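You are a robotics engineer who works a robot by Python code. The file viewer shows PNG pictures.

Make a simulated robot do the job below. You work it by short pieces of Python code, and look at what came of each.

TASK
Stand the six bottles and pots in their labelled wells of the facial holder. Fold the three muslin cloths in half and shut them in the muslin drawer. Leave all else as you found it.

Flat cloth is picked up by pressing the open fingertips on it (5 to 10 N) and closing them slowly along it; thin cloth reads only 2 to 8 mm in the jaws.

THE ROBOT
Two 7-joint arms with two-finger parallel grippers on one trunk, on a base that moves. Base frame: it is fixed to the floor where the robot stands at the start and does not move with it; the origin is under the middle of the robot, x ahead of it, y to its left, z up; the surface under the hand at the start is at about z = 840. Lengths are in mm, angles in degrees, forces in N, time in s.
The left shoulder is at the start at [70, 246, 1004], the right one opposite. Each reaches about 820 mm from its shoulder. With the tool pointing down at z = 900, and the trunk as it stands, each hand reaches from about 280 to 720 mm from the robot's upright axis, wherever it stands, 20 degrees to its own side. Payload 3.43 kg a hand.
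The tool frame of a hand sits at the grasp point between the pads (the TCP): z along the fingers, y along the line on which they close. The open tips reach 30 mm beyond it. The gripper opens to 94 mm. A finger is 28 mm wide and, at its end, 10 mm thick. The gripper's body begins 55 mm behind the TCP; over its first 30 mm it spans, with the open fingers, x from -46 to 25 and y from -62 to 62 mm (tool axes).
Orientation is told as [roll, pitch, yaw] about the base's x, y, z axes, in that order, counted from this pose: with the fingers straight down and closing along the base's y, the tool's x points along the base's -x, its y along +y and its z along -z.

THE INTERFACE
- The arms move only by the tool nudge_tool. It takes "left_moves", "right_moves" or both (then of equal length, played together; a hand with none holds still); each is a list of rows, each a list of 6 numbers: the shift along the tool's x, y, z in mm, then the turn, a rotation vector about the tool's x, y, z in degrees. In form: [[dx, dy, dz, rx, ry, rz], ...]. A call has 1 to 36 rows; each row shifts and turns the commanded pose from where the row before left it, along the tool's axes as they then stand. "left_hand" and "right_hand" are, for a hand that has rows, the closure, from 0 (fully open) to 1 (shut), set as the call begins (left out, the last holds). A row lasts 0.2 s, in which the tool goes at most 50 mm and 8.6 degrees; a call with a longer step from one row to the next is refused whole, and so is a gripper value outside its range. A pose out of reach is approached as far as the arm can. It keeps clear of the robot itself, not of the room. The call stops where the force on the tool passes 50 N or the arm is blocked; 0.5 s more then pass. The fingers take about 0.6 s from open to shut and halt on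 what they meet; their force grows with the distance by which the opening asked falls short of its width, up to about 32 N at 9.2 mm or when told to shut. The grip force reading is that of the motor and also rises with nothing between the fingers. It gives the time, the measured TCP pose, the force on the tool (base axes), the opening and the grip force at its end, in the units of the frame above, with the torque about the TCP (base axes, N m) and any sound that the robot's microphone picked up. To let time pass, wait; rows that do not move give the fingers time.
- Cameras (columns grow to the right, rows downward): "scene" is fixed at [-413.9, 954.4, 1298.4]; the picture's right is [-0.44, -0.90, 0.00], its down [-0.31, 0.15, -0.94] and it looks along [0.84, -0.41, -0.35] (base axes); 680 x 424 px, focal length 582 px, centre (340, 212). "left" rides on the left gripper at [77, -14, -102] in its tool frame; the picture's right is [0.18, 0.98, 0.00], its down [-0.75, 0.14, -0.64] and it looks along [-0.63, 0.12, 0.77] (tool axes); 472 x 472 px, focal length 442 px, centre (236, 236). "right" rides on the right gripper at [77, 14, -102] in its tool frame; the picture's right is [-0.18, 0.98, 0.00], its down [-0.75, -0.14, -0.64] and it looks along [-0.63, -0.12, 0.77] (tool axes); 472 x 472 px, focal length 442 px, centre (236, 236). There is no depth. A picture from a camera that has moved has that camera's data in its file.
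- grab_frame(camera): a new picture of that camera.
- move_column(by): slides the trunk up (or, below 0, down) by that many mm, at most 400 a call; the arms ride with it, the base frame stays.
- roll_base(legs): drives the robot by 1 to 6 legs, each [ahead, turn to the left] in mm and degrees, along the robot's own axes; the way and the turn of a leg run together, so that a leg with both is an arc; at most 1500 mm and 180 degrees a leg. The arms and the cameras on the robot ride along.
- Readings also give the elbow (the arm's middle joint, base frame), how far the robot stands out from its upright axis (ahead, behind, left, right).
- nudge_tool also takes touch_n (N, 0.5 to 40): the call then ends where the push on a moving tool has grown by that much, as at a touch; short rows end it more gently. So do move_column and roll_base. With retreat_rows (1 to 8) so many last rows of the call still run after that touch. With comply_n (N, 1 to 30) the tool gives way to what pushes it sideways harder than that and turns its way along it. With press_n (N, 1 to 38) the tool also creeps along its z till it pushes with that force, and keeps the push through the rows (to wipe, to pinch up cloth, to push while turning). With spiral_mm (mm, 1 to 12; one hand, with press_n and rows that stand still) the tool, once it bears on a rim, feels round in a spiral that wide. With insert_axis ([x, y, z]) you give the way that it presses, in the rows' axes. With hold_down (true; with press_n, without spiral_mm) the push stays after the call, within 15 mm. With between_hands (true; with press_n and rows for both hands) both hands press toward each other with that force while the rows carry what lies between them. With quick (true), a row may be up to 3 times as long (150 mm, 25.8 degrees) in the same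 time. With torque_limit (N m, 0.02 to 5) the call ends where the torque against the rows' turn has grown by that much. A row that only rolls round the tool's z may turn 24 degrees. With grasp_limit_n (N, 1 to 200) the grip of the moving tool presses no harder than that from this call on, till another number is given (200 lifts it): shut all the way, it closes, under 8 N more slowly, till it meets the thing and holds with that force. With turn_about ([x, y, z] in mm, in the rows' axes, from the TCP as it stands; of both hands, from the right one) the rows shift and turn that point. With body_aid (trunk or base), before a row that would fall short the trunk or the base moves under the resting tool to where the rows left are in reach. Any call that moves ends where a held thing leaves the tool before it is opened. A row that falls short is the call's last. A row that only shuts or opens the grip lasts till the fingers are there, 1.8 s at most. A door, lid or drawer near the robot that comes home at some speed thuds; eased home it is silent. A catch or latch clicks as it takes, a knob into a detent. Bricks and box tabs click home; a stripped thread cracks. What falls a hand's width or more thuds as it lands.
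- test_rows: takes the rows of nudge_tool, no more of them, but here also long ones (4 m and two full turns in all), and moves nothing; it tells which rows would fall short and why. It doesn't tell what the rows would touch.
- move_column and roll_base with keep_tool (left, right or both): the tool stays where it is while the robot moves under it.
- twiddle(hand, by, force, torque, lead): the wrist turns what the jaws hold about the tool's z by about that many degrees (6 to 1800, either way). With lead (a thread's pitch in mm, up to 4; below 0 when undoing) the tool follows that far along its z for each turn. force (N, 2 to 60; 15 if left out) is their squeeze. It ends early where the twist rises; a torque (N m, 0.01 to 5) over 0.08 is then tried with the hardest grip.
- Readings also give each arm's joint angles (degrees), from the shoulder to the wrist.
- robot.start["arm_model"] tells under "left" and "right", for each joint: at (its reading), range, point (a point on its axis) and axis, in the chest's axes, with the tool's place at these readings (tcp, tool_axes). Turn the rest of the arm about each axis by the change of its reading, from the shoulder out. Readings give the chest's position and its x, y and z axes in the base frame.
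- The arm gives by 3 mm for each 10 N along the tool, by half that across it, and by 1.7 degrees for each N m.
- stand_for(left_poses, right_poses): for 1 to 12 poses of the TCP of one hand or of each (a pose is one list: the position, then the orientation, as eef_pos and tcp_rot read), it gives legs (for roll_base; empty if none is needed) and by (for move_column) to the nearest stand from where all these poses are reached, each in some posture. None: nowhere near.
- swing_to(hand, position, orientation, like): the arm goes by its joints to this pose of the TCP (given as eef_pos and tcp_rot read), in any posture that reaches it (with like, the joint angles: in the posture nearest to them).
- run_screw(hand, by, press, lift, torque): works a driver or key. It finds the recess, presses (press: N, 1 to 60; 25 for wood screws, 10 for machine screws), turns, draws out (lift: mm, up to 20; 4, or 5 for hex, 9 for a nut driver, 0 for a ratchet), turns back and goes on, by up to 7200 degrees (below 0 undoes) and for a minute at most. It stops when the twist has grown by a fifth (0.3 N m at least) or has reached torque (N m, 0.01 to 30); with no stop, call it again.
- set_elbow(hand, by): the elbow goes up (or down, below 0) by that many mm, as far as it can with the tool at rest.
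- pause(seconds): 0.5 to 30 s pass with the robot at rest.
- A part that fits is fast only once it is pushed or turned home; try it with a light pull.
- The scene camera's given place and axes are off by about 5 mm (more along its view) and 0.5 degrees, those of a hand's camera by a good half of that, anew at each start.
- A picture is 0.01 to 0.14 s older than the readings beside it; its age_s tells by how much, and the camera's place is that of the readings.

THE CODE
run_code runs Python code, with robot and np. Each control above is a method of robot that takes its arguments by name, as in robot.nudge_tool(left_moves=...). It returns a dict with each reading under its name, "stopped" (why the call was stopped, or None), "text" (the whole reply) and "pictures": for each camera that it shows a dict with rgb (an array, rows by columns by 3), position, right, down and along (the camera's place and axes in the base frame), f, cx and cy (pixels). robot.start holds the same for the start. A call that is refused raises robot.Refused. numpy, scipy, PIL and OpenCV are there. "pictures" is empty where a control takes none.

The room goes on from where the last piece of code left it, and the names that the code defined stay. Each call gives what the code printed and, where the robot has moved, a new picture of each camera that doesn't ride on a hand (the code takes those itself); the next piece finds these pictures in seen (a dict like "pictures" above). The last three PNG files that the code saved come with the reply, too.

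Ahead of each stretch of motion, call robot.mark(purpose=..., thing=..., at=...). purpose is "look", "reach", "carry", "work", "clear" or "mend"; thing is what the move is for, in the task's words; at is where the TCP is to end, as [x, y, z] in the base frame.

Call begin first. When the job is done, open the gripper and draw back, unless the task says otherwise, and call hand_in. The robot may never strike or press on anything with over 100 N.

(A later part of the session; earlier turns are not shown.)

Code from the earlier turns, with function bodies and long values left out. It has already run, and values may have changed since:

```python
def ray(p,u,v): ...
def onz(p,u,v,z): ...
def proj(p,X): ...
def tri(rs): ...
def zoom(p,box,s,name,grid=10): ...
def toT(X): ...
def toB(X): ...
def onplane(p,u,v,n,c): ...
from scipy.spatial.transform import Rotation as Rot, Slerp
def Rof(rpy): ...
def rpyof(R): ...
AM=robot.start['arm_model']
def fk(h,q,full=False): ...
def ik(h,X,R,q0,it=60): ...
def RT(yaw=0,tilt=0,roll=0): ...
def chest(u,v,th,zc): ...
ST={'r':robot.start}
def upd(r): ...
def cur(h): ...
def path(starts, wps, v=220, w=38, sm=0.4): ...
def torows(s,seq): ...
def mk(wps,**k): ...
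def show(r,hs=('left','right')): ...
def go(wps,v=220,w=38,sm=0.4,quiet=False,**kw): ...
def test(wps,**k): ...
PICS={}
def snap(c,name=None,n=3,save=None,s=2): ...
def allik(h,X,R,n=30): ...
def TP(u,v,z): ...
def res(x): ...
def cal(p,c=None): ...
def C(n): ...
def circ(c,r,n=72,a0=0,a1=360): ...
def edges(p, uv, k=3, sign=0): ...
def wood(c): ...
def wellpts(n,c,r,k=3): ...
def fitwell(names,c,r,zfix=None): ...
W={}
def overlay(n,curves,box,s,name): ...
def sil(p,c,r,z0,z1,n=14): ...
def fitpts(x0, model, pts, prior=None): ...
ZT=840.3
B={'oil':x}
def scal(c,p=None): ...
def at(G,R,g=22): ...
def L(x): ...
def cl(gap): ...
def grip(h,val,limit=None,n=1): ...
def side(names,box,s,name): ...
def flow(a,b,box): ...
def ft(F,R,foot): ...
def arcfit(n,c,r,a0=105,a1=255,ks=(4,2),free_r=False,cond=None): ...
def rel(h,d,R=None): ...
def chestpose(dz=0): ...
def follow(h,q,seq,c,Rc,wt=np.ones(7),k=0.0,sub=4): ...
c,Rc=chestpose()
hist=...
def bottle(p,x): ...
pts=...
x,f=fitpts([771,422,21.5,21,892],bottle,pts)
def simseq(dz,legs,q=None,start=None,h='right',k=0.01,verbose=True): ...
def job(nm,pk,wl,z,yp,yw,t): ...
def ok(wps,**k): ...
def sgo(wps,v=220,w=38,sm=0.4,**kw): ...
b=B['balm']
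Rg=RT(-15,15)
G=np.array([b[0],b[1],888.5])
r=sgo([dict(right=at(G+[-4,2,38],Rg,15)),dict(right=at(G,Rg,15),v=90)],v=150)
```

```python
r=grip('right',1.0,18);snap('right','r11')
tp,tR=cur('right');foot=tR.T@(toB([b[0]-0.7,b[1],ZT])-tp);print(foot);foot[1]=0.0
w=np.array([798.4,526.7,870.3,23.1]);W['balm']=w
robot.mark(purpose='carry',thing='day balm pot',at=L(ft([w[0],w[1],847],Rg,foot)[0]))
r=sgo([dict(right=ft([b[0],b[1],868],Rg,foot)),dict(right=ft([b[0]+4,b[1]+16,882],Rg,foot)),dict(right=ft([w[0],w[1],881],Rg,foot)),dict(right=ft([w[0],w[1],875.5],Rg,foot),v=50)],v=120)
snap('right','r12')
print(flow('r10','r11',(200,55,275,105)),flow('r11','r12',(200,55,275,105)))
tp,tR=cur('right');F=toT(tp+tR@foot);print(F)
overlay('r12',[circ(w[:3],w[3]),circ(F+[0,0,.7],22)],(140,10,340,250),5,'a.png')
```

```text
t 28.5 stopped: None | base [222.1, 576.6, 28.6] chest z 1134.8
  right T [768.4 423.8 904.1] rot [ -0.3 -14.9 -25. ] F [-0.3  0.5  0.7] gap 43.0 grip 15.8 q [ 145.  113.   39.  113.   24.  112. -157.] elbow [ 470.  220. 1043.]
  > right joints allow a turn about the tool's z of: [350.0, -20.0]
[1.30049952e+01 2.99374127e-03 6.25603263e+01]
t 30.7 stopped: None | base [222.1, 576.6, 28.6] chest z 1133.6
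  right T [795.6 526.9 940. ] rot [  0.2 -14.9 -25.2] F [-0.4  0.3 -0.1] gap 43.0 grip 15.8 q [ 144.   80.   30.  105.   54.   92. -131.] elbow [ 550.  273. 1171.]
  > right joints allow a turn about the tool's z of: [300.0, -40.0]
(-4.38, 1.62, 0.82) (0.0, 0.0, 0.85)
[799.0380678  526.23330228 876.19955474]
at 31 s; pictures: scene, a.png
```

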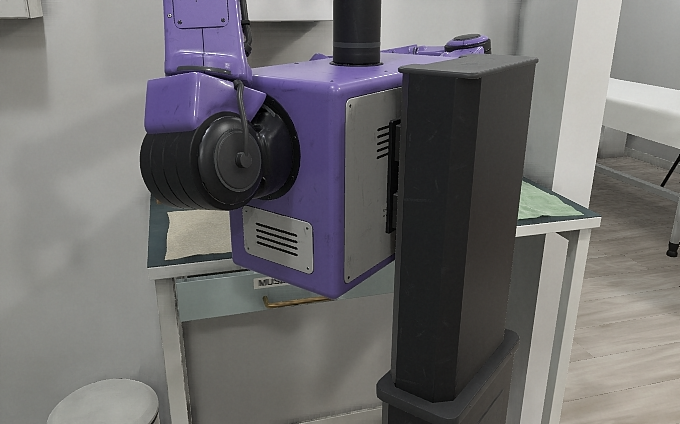

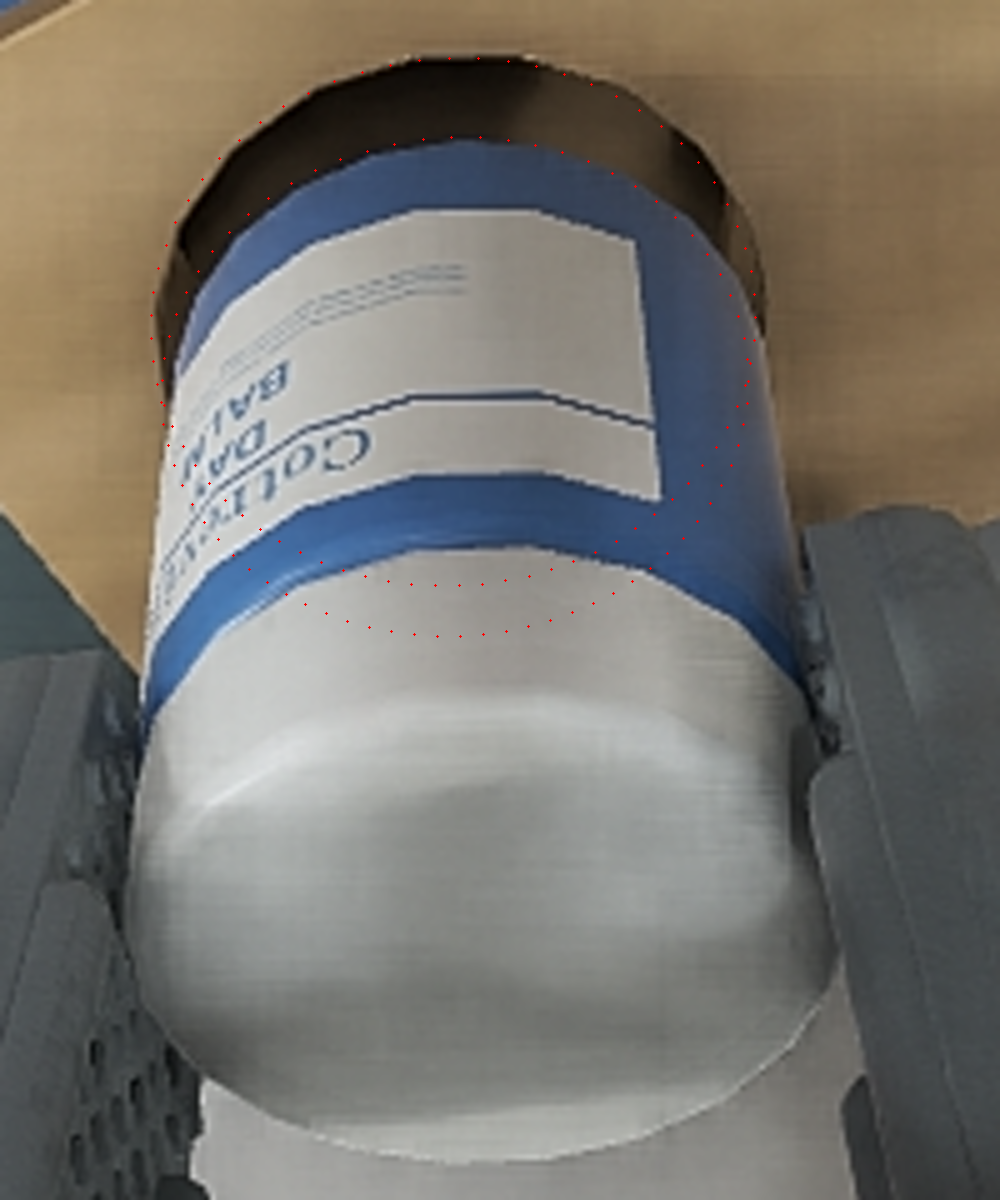

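```python
wf=arcfit('r12',[w[0],w[1],870.3],23.1,90,240,ks=(3,2),free_r=True);ff=arcfit('r12',[F[0],F[1],F[2]+.7],22,90,240,ks=(3,2),free_r=True);print(wf,ff)
d=wf[0][:2]-ff[0][:2];print(d)
assert np.linalg.norm(d)<2.5
def lower(d,F,zend=844.5):
    r=go([dict(right=rel('right',[d[0],d[1],-1.5]),v=15),dict(right=rel('right',[d[0],d[1],zend-F[2]]),v=25)],sm=0.2,touch_n=4)
    tp,tR=cur('right');F2=toT(tp+tR@foot);print('foot',F2.round(1));return F2
F2=lower(d*0.9,F);snap('right','r13',save='a.png')
```

```text
(array([798.88, 527.31,  23.37]), 40, 0.08) (array([799.94, 526.88,  22.24]), 40, 0.08)
[-1.06  0.43]
t 32.2 stopped: stopped in row 5 (right hand): the force on the tool changed by as much as was asked; the commanded pose now lies on the row's line, as far along as the tool got | base [222.1, 576.6, 28.6] chest z 1133.6
  right T [794.4 527.4 931.4] rot [  0.2 -14.9 -25.2] F [-0.2 -0.  -0.5] gap 43.0 grip 16.3 q [ 143.   80.   30.  105.   54.   91. -130.] elbow [ 550.  273. 1170.]
  > right joints allow a turn about the tool's z of: [300.0, -50.0]
  > stopped in row 5 (right hand): the force on the tool changed by as much as was asked; the commanded pose now lies on the row's line, as far along as the tool got
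foot [797.8 526.7 867.6]
at 32 s; pictures: scene, a.png
```

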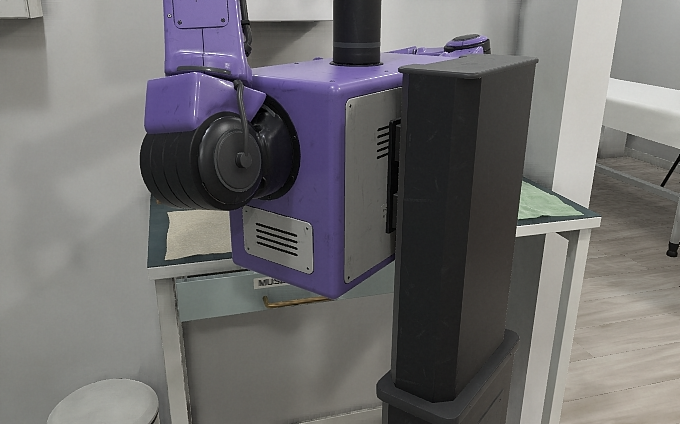

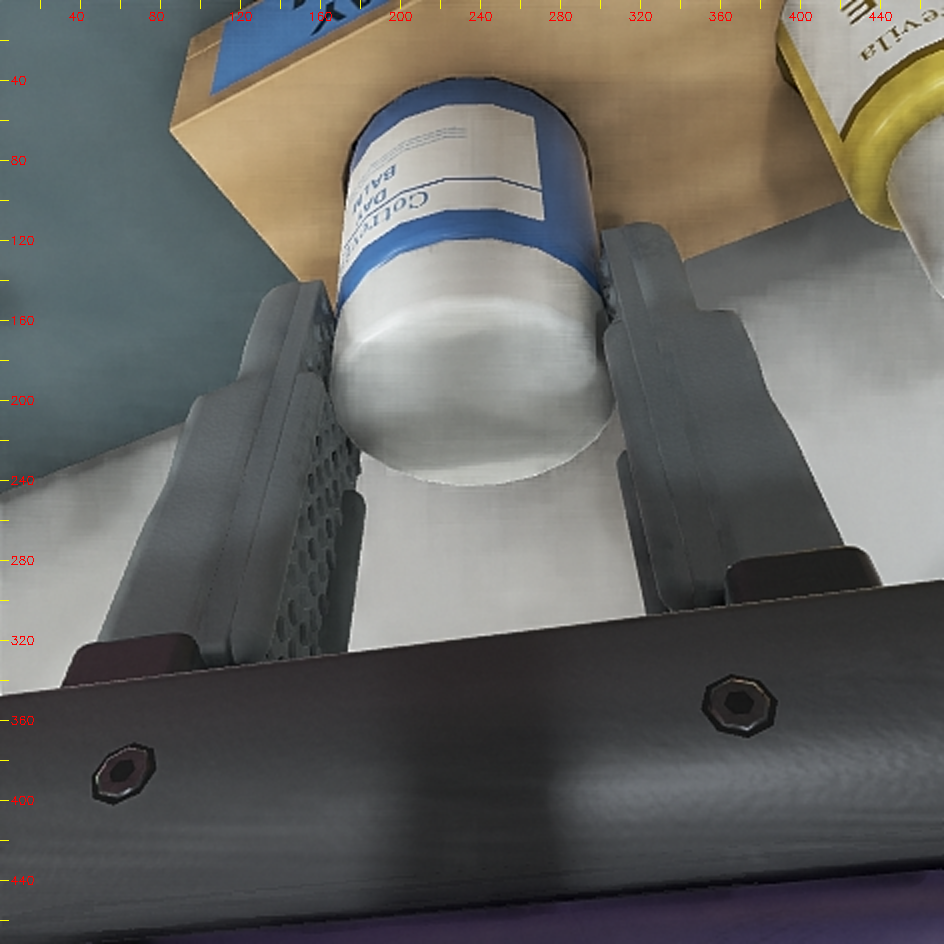

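```python
print(flow('r12','r13',(200,55,275,105)),flow('r12','r13',(190,215,285,250)))
wf=arcfit('r13',[w[0],w[1],870.3],23.3,90,240,ks=(2,1.5),free_r=True);print(wf)
zoom(PICS['r13'],(160,25,310,125),9,'a.png')
print(ST['r']['text'])
```

```text
(0.0, 0.12, 0.98) (0.12, 0.12, 0.98)
(array([797.77, 527.5 ,  22.55]), 35, 0.09)
time_s: 32.2
left_eef_pos: [337.1, 1100.7, 1105.0]
left_tcp_rot: [0.0, 0.1, 28.2]
left_force: [-0.2, 0.8, -0.3]
left_moment: [-0.12, -0.02, 0.0]
left_finger_gap: 94.1
left_grasp_force: 0.2
left_joint angles: [169.6, -19.6, -42.2, 121.0, 45.7, -78.4, -29.3]
left_elbow: [269.0, 791.0, 1405.0]
right_eef_pos: [874.5, 380.1, 931.4]
right_tcp_rot: [0.2, -14.9, -25.2]
right_force: [-0.2, 0.0, -0.5]
right_moment: [-0.03, -0.02, 0.01]
right_finger_gap: 43.0
right_grasp_force: 16.3
right_joint angles: [142.7, 79.9, 29.6, 105.1, 54.2, 90.7, -130.1]
right_elbow: [589.0, 172.0, 1170.0]
right joints allow a turn about the tool's z of: [300.0, -50.0]
trunk travel left (down, up): [-714.0, 126.0]
robot x, y, heading: [222.1, 576.6, 28.6]
stands out: [520.0, 270.0, 470.0, 600.0]
chest position: [223.9, 575.6, 1133.6]
chest axes: [[0.8798, 0.4753, -0.0001], [-0.4753, 0.8798, 0.0001], [0.0001, -0.0001, 1.0]]
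stopped in row 5 (right hand): the force on the tool changed by as much as was asked; the commanded pose now lies on the row's line, as far along as the tool got
at 32 s; pictures: a.png
```

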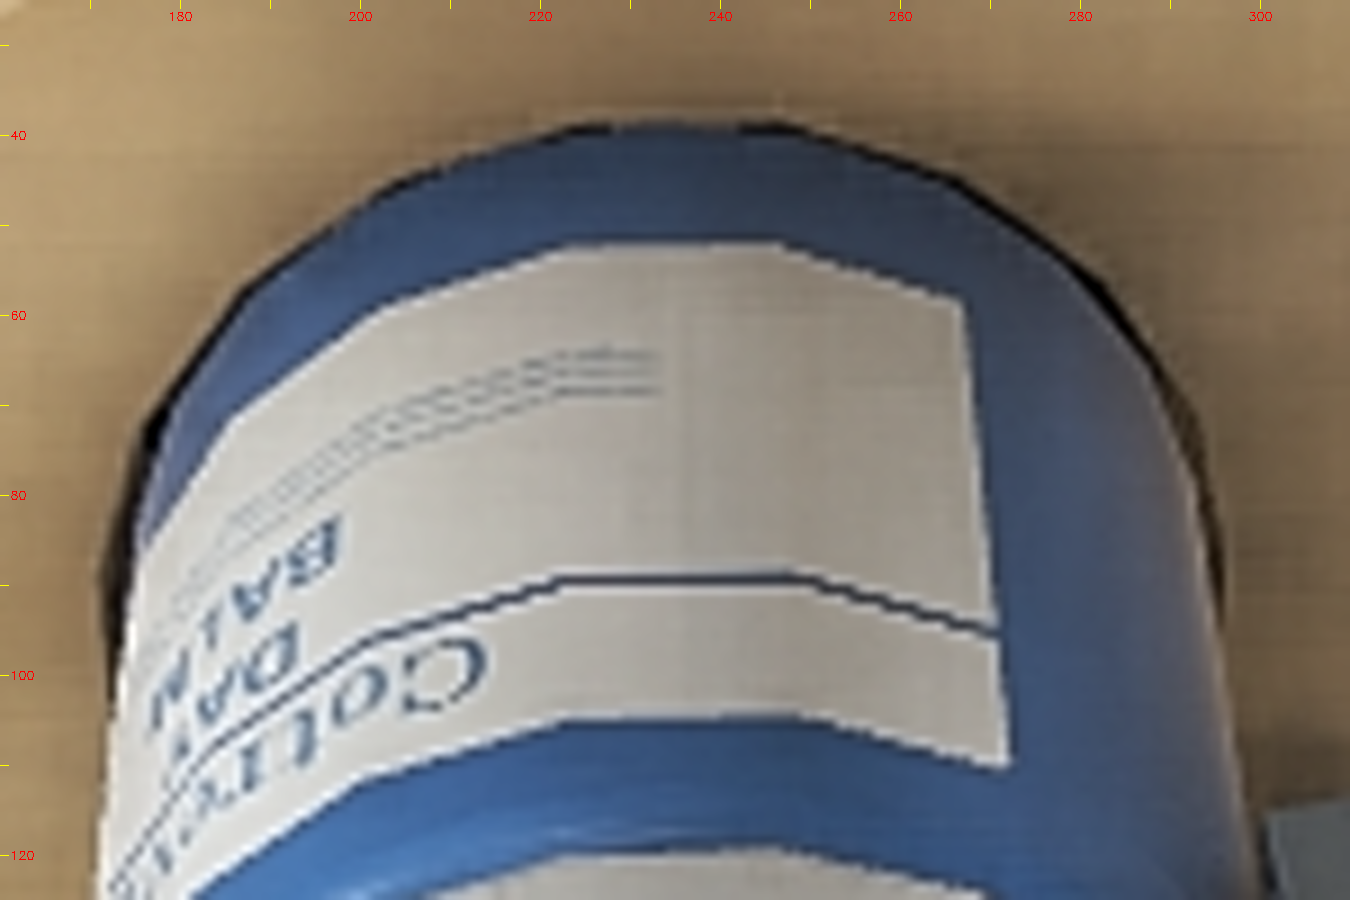

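```python
r=go([dict(right=rel('right',[1.1,-0.2,0]),t=0.2),dict(right=rel('right',[1.1,-0.2,-24]),v=25)],sm=0.2,touch_n=6)
tp,tR=cur('right');print(toT(tp+tR@foot));snap('right','r14',save='a.png')
```

```text
t 34.3 stopped: stopped in row 7 (right hand): the force on the tool changed by as much as was asked; the commanded pose now lies on the row's line, as far along as the tool got | base [222.1, 576.6, 28.6] chest z 1133.5
  right T [795.7 527.  912.1] rot [  0.3 -14.8 -25.2] F [ 0.2  0.1 -0.5] gap 43.0 grip 15.8 q [ 140.   79.   29.  105.   55.   87. -128.] elbow [ 552.  276. 1169.]
  > right joints allow a turn about the tool's z of: [300.0, -50.0]
  > stopped in row 7 (right hand): the force on the tool changed by as much as was asked; the commanded pose now lies on the row's line, as far along as the tool got
[799.05735644 526.38529411 848.2939716 ]
at 34 s; pictures: scene, a.png
```

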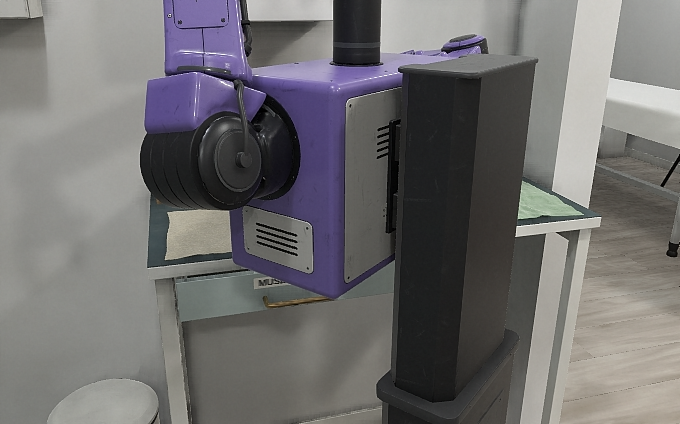

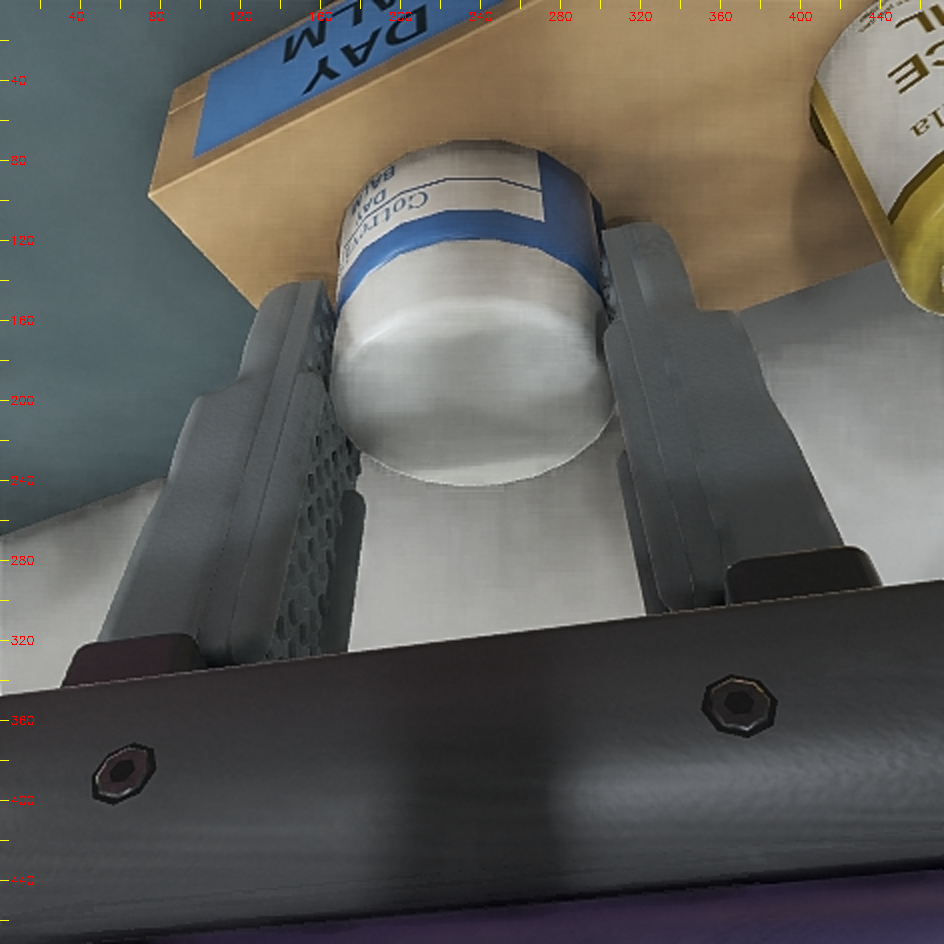

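```python
p0,R0_=cur('right');T0=toT(p0)
legs=[('look',[(TP(T0[0]-14,T0[1],T0[2]+40),R0_),(TP(690,400,962),RT(-18,18)),(TP(665,315,965),RT(-20,22))]),('pre',[(TP(700,175,955),RT(-32,15))]),('pk',[(TP(768,144,905),RT(-32,15))]),('pl',[(TP(768,144,925),RT(-32,15)),(TP(695,185,935),RT(-32,15)),(TP(690,600,945),RT(-8,15)),(TP(730,670,945),RT(0,15)),(TP(793,670,945),RT(0,15))])]
simseq(0,legs)
robot.mark(purpose='clear',thing='day balm pot',at=L(p0))
r=grip('right',cl(58))
robot.mark(purpose='reach',thing='kaolin mask pot',at=L(TP(700,175,955)))
r=sgo([dict(right=w_) for w_ in legs[0][1]],v=200)
snap('right','r15',save='a.png')
```

```text
look     [ 118  140   78  135   22  118 -169] min margin j7 3 elbow z 1032..1164 end [ 321.  183. 1035.] err 0.0 dq 13
  pre      [ 104  135   87  108   38  107 -172] min margin j7 0 elbow z 1040..1086 end [ 328.  169. 1086.] err 0.0 dq 7
  pk       [ 105  123   78   88   45   93 -171] min margin j7 0 elbow z 1089..1093 end [ 391.  175. 1093.] err 0.0 dq 7
  pl       [  96   62   82   95   48   99 -138] min margin j7 1 elbow z 1097..1145 end [ 604.  365. 1145.] err 0.0 dq 10
t 34.8 stopped: None | base [222.1, 576.6, 28.6] chest z 1133.6
  right T [795.7 527.  912.1] rot [  0.3 -14.8 -25.2] F [-0.  -0.3  0.7] gap 58.1 grip 0.1 q [ 140.   79.   29.  104.   55.   87. -128.] elbow [ 552.  276. 1169.]
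  > right joints allow a turn about the tool's z of: [300.0, -50.0]
t 37.3 stopped: None | base [222.1, 576.6, 28.6] chest z 1133.1
  right T [664.2 315.9 965.3] rot [  0.  -22.1 -29.8] F [-0.8 -0.2  0.9] gap 58.1 grip 0.0 q [ 110.  139.   82.  136.   29.  112. -164.] elbow [ 316.  175. 1060.]
  > right joints allow a turn about the tool's z of: [360.0, -30.0]
at 37 s; pictures: scene, a.png
```

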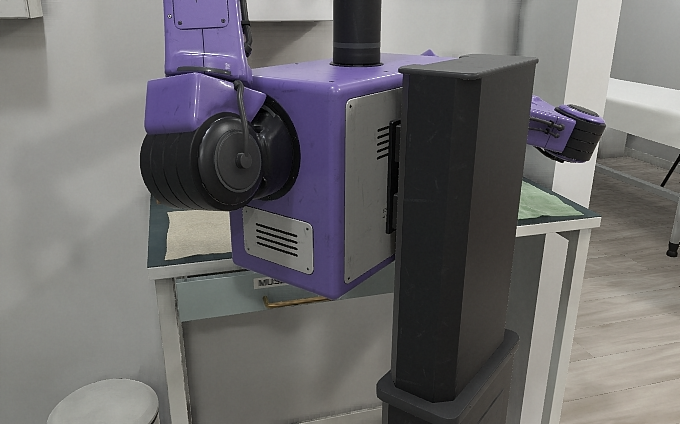

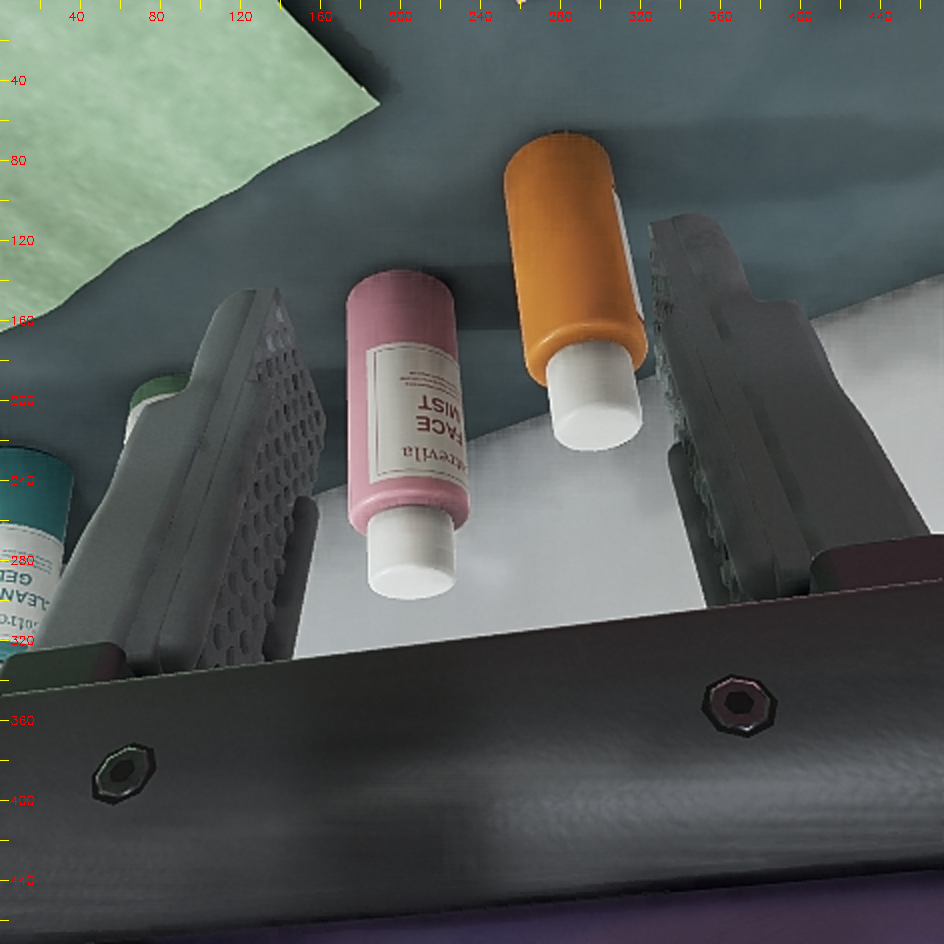

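```python
zoom(PICS['r15'],(240,55,335,235),7,'a.png');zoom(PICS['r15'],(160,125,250,310),7,'b.png')
```

```text
at 37 s; pictures: a.png, b.png
```

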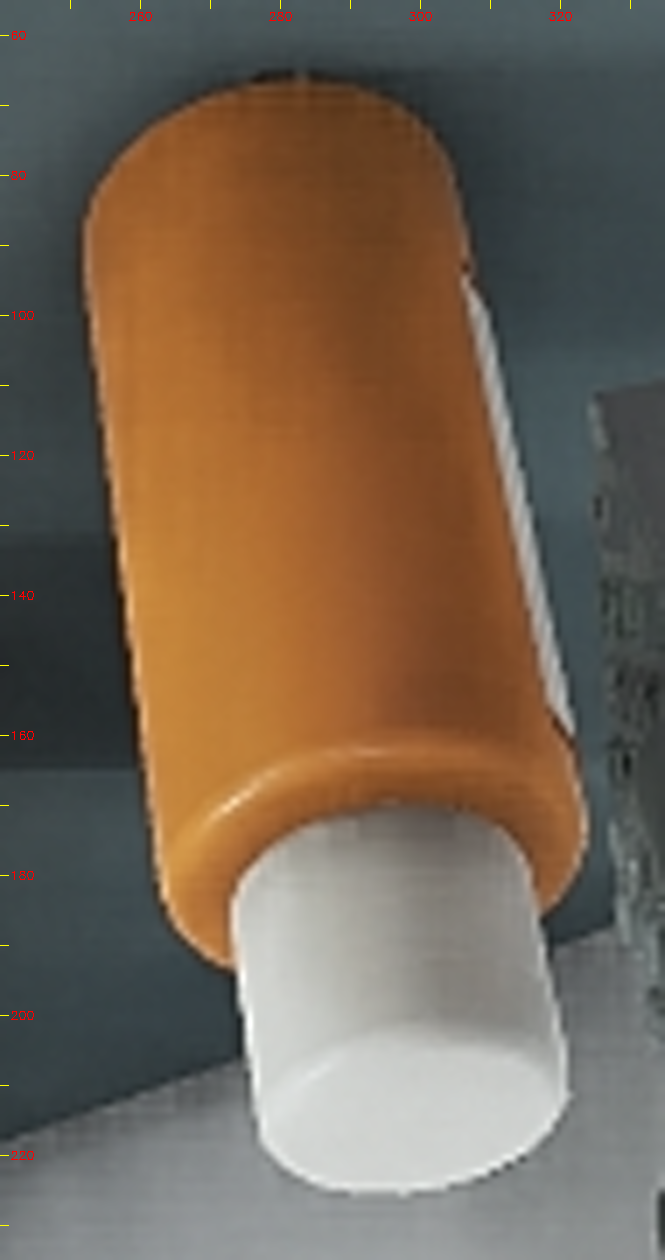

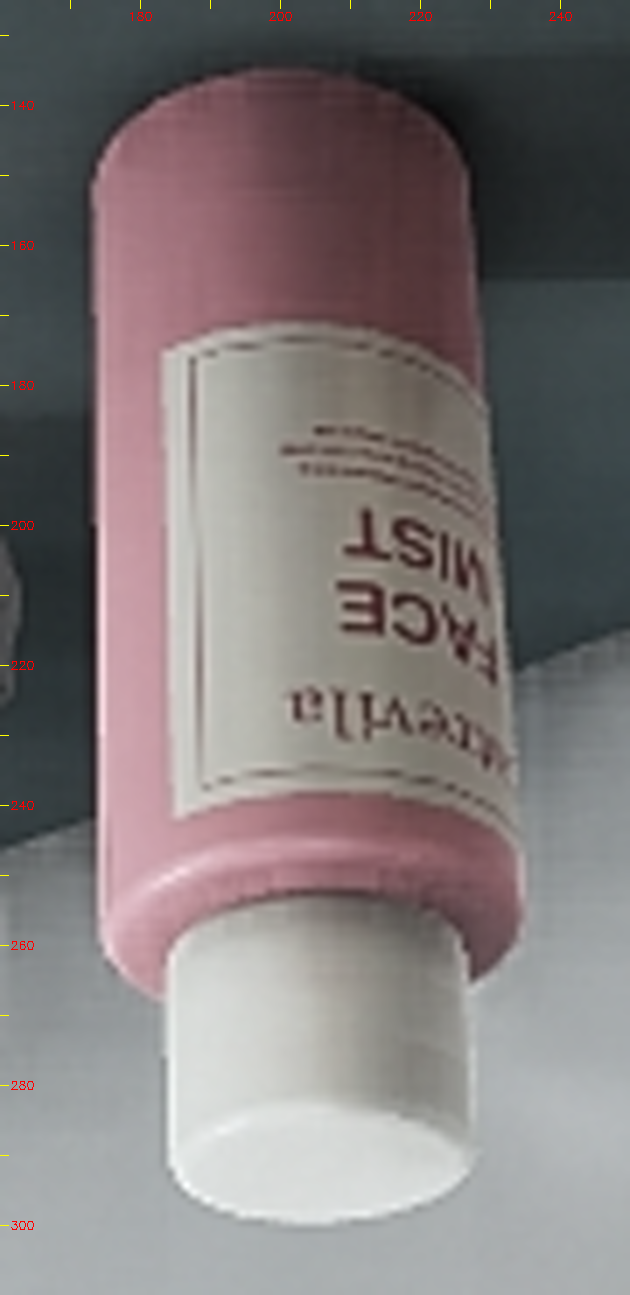

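```python
def mkpts(n,**d): return [(n,k,q) for k,v in d.items() for q in v]
PT={}
PT['peel']=mkpts('r15',foot=[(282,66.3),(268,69.5),(258,76.5),(296,69),(303,76)],bR=[(252.3,93),(257,130),(262.5,175)],bL=[(306.5,88),(322.8,164)],cR=[(273,187),(276.5,212)],cL=[(316,181),(320.8,206)],top=[(295,225.3),(282,222.5),(310,222),(318,216.5)])
PT['mist']=mkpts('r15',foot=[(200,134.6),(187,137.7),(177,145),(213,136.8),(223,143)],bR=[(173,155),(173.6,200),(174,252)],bL=[(227,152),(229,178),(234.7,253)],cR=[(183.3,266),(184,287)],cL=[(226.8,264),(228,286)],top=[(204,299.6),(192,297.7),(217,297.5),(225,293.5)])
for n,x0 in [('peel',[745,300,15,10,930]),('mist',[765,239,17,12,945])]:
    x,f=fitpts(x0,bottle,PT[n]);B[n]=x;print(n,x.round(1),f.round(1))
    p=C('r15');uv={'peel':(296,169.5),'mist':(205,252.5)}[n];o=toT(p['position']);dd=x[:2]-o[:2];dd/=np.linalg.norm(dd)
    print('cap bottom z',toT(onplane(p,*uv,toB([*dd,0]),dd@x[:2]-x[3])))
print('kao',toT(onz(C('r15'),86,187,ZT)),'gel',toT(onz(C('r15'),8,223,ZT)))
```

```text
peel [739.6 309.2  15.   10.3 932.9] [ -0.1  -0.3  -0.3   0.6   0.4  -0.3  -0.8  -1.2  -0.2  -1.6  -0.7  -1.
  -1.7  -1.9 -11.3   3.3  -2.6   4.7]
cap bottom z [730.53472979 314.58560311 905.76317447]
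mist [762.7 242.1  17.7  11.8 946. ] [ 0.4 -0.1  0.  -0.1 -0.4  1.2  0.6  0.1  0.7  0.6  0.3  1.1  0.7 -1.1
 -1.  -5.2 -4.9 -1.8  4.3]
cap bottom z [752.73255065 248.54377339 920.66588179]
kao [748.94095209 151.64760966 840.3       ] gel [749.66792121  64.86099174 840.3       ]
at 37 s; pictures: none, as the robot has not moved
```

```python
def bottle(p,x):
    u,v,r,rc,zt=x[:5];a=sil(p,(u,v),r,835,zt);b=sil(p,(u,v),rc,860,zt+10);o=toT(p['position']);az=np.degrees(np.arctan2(v-o[1],u-o[0]))
    return dict(bR=a[0],bL=a[1],cR=b[0],cL=b[1],foot=circ((u,v,ZT+0.7),r-0.3,60,az+85,az+278),top=circ((u,v,zt-0.5),rc-0.4,60,az-95,az+98))
def capz(n,x,uv):
    p=C(n);o=toT(p['position']);dd=x[:2]-o[:2];dd/=np.linalg.norm(dd);return toT(onplane(p,*uv,toB([*dd,0]),dd@x[:2]-x[3]))[2]
for n,x0 in [('peel',[740,309,15,10,925]),('mist',[763,242,17,12,940])]:
    x,f=fitpts(x0,bottle,PT[n]);B[n]=x;print(n,x.round(1),f.round(1),capz('r15',x,{'peel':(296,169.5),'mist':(205,252.5)}[n]))
legs=[('pre',[(TP(672,235,965),RT(-30,19)),(TP(702,183,950),RT(-36,15))]),('pk',[(TP(768,144,905),RT(-36,15))])]
simseq(0,legs)
r=sgo([dict(right=w_) for w_ in legs[0][1]],v=180,right_hand=cl(70))
snap('right','r16',save='a.png')
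```

```text
peel [739.8 309.6  15.   10.5 924.6] [-0.2  0.   0.4  0.  -0.4  0.5  0.1 -0.2  0.7 -0.6 -0.1 -0.4 -0.2 -0.4
  0.2 -0.1  0.  -0.2] 905.8506239601771
mist [762.6 241.9  17.6  12.4 939.6] [ 0.4 -0.2 -0.2  0.  -0.2  0.9  0.3 -0.2  0.5  0.3  0.  -0.1 -0.6 -0.5
 -0.4  0.4 -0.2  0.  -0.3] 920.9236149280808
  pre      [  98  134   88  108   43  102 -163] min margin j2 7 elbow z 1085..1108 end [ 330.  167. 1108.] err 0.0 dq 8
  pk       [  98  122   80   87   49   90 -164] min margin j7 8 elbow z 1108..1110 end [ 393.  174. 1109.] err 0.0 dq 7
t 39.0 stopped: None | base [222.1, 576.6, 28.6] chest z 1134.4
  right T [701.2 182.9 950. ] rot [  0.2 -15.2 -46.5] F [0.3 0.5 0.7] gap 70.1 grip 0.0 q [ 100.  134.   87.  109.   41.  104. -164.] elbow [ 330.  167. 1101.]
  > right joints allow a turn about the tool's z of: [360.0, -10.0]
at 39 s; pictures: scene, a.png
```

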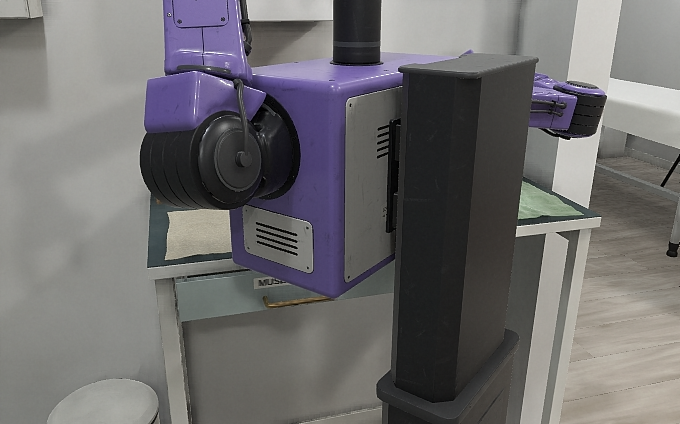

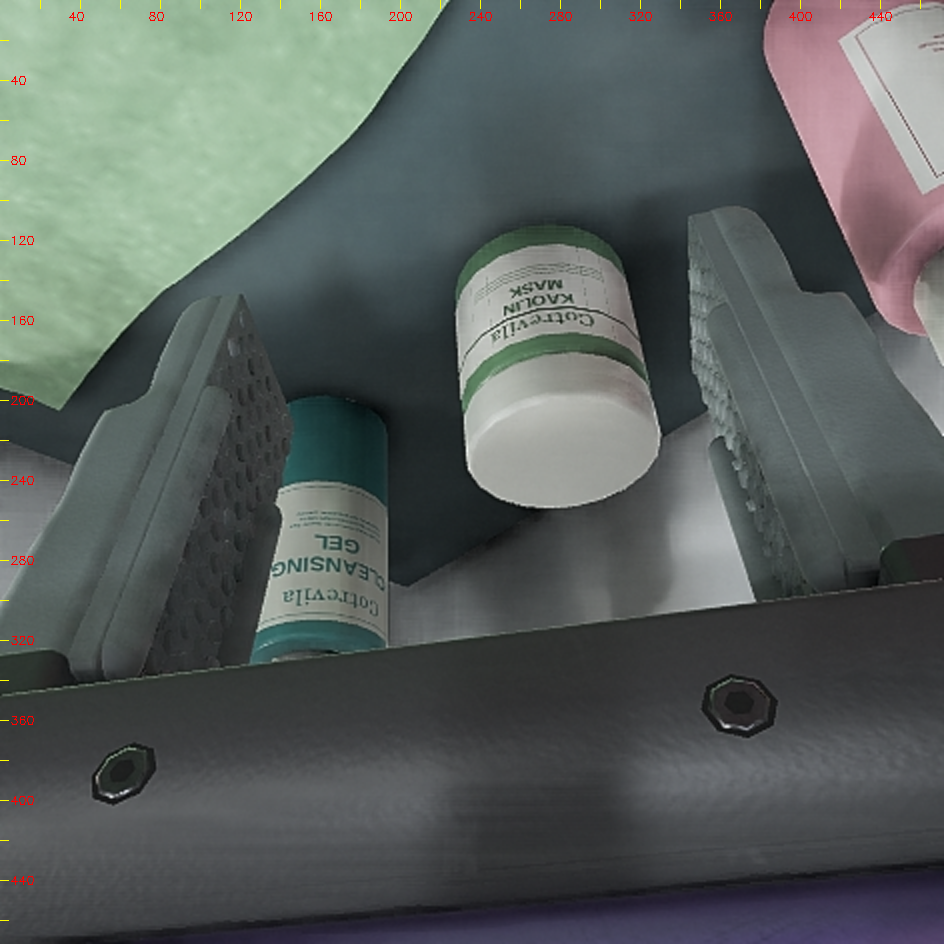

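```python
zoom(PICS['r16'],(215,100,345,265),7,'a.png');zoom(PICS['r16'],(115,185,215,340),7,'b.png')
```

```text
at 39 s; pictures: a.png, b.png
```

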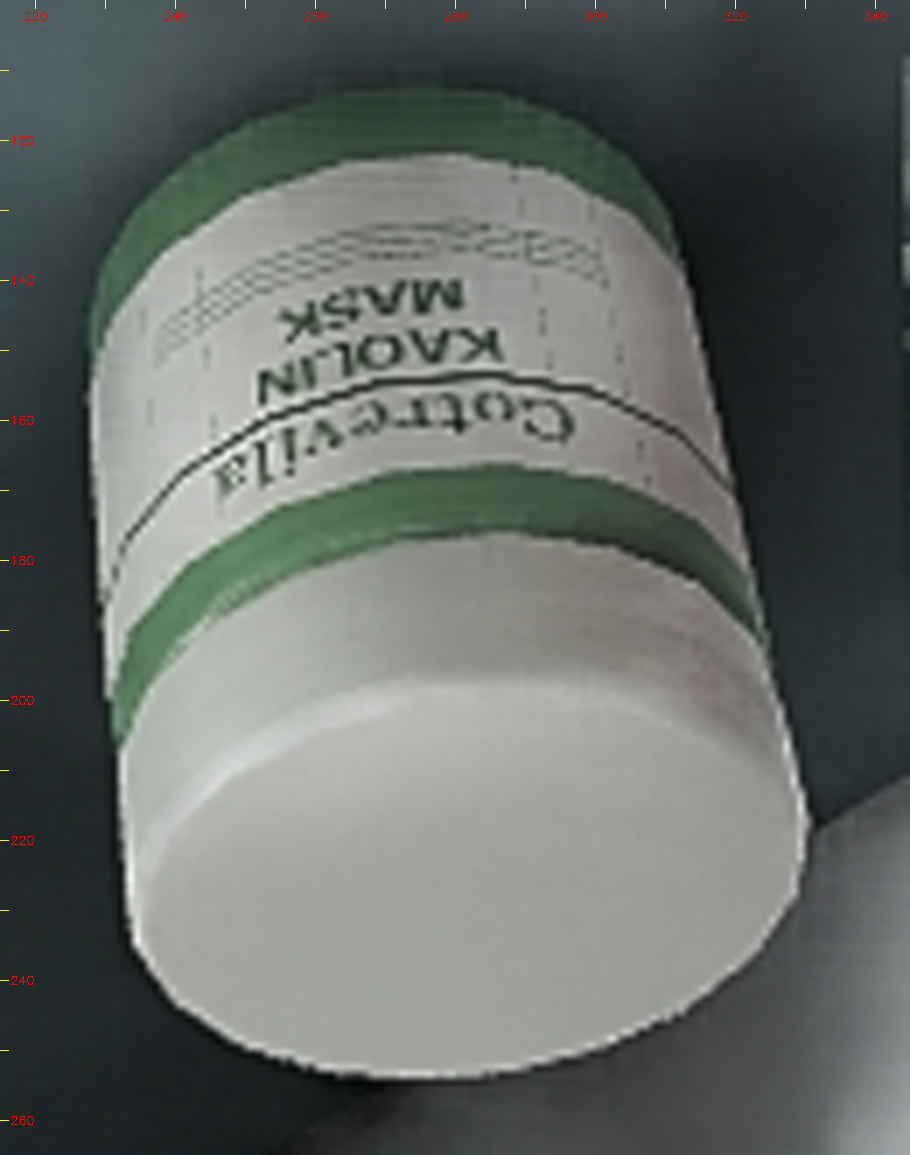

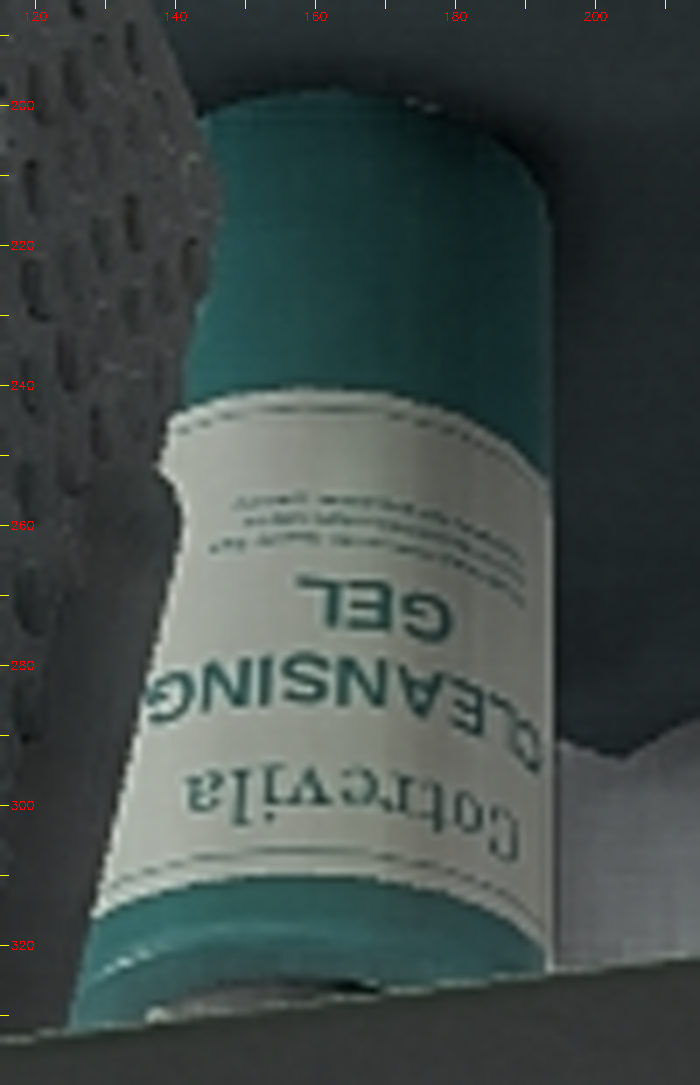

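```python
PT['kao']=mkpts('r16',foot=[(275,112.3),(257,115),(240,125.5),(229.5,139),(291,114.7),(305,123)],bR=[(227.6,152),(229.5,185)],bL=[(312,137),(323,183)],cR=[(231.8,210),(233,230)],cL=[(325,195),(330.3,216)],top=[(277,254.2),(258,252.3),(241,244.5),(297,251.3),(313,244.7),(328.5,228.5)])
x,f=fitpts([772,145,24,24,898],bottle,PT['kao']);B['kao']=x;print(x.round(1),f.round(1))
PT['gel']=mkpts('r16',foot=[(162,197.7),(147,200.7),(180,202),(190,209)],bL=[(193.7,220),(193.8,256),(193.8,320)],bR=[(135.5,284),(128,315),(125,330)])
x,f=fitpts([766,50,19.5,13,955],bottle,PT['gel'],lambda x:[x[3]-13.3,x[4]-955]);B['gel']=x;print(x.round(1),f.round(1),'cap bottom',capz('r16',x,(158,325)))
print('table corner',toT(onz(C('r16'),204,293,ZT)),'right edge',toT(onz(C('r16'),0,222,ZT)),toT(onz(C('r16'),36,232,ZT)))
def boxpts(x,y,z,s=5):
    g=[np.linspace(a,b,max(2,int(abs(b-a)/s)+1)) for a,b in(x,y,z)];return np.stack(np.meshgrid(*g),-1).reshape(-1,3)
def handpts(gap,h='right'):
    o=[boxpts((-46,25),(-62,62),(-85,-55)),boxpts((-50,28),(-65,65),(-125,-85),8),boxpts((-50,50),(-50,50),(-150,-125),10)]
    for s in(-1,1):
        g=gap/2;o+=[boxpts((-14,14),(s*g,s*(g+11.5)),(18,30)),boxpts((-14,14),(s*g,s*(g+20)),(-40,18)),boxpts((-16,16),(s*g,s*(g+26)),(-55,-40))]
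    cy=14 if h=='right' else -14
    o.append(boxpts((60,108),(cy-22,cy+22),(-135,-85),8));return np.vstack(o)
OB={'oil':(*W['oil'][:2],13.6,927),'balm':(798.5,526.6,22.3,901),'peel':(*B['peel'][:2],15,925),'mist':(*B['mist'][:2],17.6,940),'gel':(*B['gel'][:2],19.5,957),'kao':(*B['kao'][:2],24,B['kao'][4])}
def clearance(seq,gap,skip=(),held=None):
    H=handpts(gap);best={}
    if held is not None:
        ftl,ax,r_,h_=held;a=np.linspace(0,2*np.pi,16,endpoint=False);e1=np.cross(ax,[0,1,0]);e1/=np.linalg.norm(e1);e2=np.cross(ax,e1)
        HB=np.vstack([ftl+ax*z+r_*(np.outer(np.cos(a),e1)+np.outer(np.sin(a),e2)) for z in np.linspace(0,h_,12)]);H=np.vstack([H,HB])
    for p,R in seq:
        X=toT(p+H@R.T);D={}
        for n,(u,v,r_,zt) in OB.items():
            if n in skip: continue
            dr=np.hypot(X[:,0]-u,X[:,1]-v)-r_;dz=X[:,2]-zt;D[n]=np.where((dr>0)&(dz>0),np.hypot(dr,dz),np.maximum(dr,dz)).min()
        dd=np.c_[np.maximum(758-X[:,0],X[:,0]-835),np.maximum(486-X[:,1],X[:,1]-927),X[:,2]-870.3];D['holder']=np.where(dd.max(1)>0,np.linalg.norm(np.maximum(dd,0),axis=1),dd.max(1)).min()
        D['wall']=852-X[:,0].max();D['side']=X[:,1].min()+22
        wc=toT(p-190*R[:,2]);dd=np.array([715-wc[0],max(500-wc[1],wc[1]-800),1240-wc[2]]);D['cab']=np.linalg.norm(np.maximum(dd,0))-62
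        for n in D: best[n]=min(best.get(n,1e9),D[n])
    return {n:round(float(v)) for n,v in best.items() if v<45}
def dense(ws,start=None,**k):
    s=cur('right') if start is None else start;k.setdefault('v',200)
    sq=[s]+path({'right':s},ws,**k)['right'];o=[]
    for a,b_ in zip(sq[:-1],sq[1:]):
        for t in(0.33,0.66,1): o.append((a[0]*(1-t)+b_[0]*t,b_[1]))
    return o
b=B['kao'];Rg=RT(-36,15);G=np.array([b[0],b[1],b[4]-5.5]);back=np.array([-np.cos(np.radians(36)),np.sin(np.radians(36)),0])
wp=[dict(right=at(G+back*16+[0,0,24],Rg,15)),dict(right=at(G,Rg,15),v=90)]
print(clearance(dense(wp,v=150),70))
```

```text
[770.9 144.9  24.3  24.1 899.6] [ 0.   0.2 -0.6  0.3  0.1  0.   0.4  0.4  0.9 -0.1 -0.2 -0.3  0.2 -0.6
 -0.2 -0.2 -0.1  0.1  0.2  0.2]
[763.5  55.4  18.4  13.3 955. ] [ 0.4  1.3 -1.  -0.9  0.1 -0.3 -0.7 -3.8  0.7  2.2  0.   0. ] cap bottom 926.5654133381804
table corner [856.062607   -15.56671572 840.3       ] right edge [682.93481587 -22.25047043 840.3       ] [705.77370829 -18.40435271 840.3       ]
{'mist': 6, 'gel': 18, 'kao': 10, 'wall': 23}
at 39 s; pictures: none, as the robot has not moved
```

```python
wp=[dict(right=at(G+[-24,8,28],Rg,15)),dict(right=at(G,Rg,15),v=90)]
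sq=dense(wp,v=150);print([clearance([s_],66).get('mist') for s_ in sq]);cc=clearance(sq,66);print(cc)
assert min(cc.values())>4
robot.mark(purpose='reach',thing='kaolin mask pot',at=L(at(G,Rg,15)[0]))
r=sgo(wp,v=150,right_hand=cl(66));snap('right','r17',save='a.png')
overlay('r17',list(bottle(C('r17'),b).values()),(130,10,350,280),4,'b.png')
```

```text
[13, 13, 13, 12, 12, 12, 12, 13, 15, 16, 18, 20, 19, 18, 18, 18, 18, 17]
{'mist': 12, 'gel': 18, 'kao': 5, 'wall': 23}
t 40.7 stopped: None | base [222.1, 576.6, 28.6] chest z 1134.4
  right T [768.5 147.  908.1] rot [ -0.5 -14.8 -45.8] F [ 0.3 -0.4  0.9] gap 66.0 grip 0.1 q [ 104.  122.   78.   88.   44.   94. -166.] elbow [ 394.  176. 1097.]
  > right joints allow a turn about the tool's z of: [360.0, -10.0]
at 41 s; pictures: scene, a.png, b.png
```

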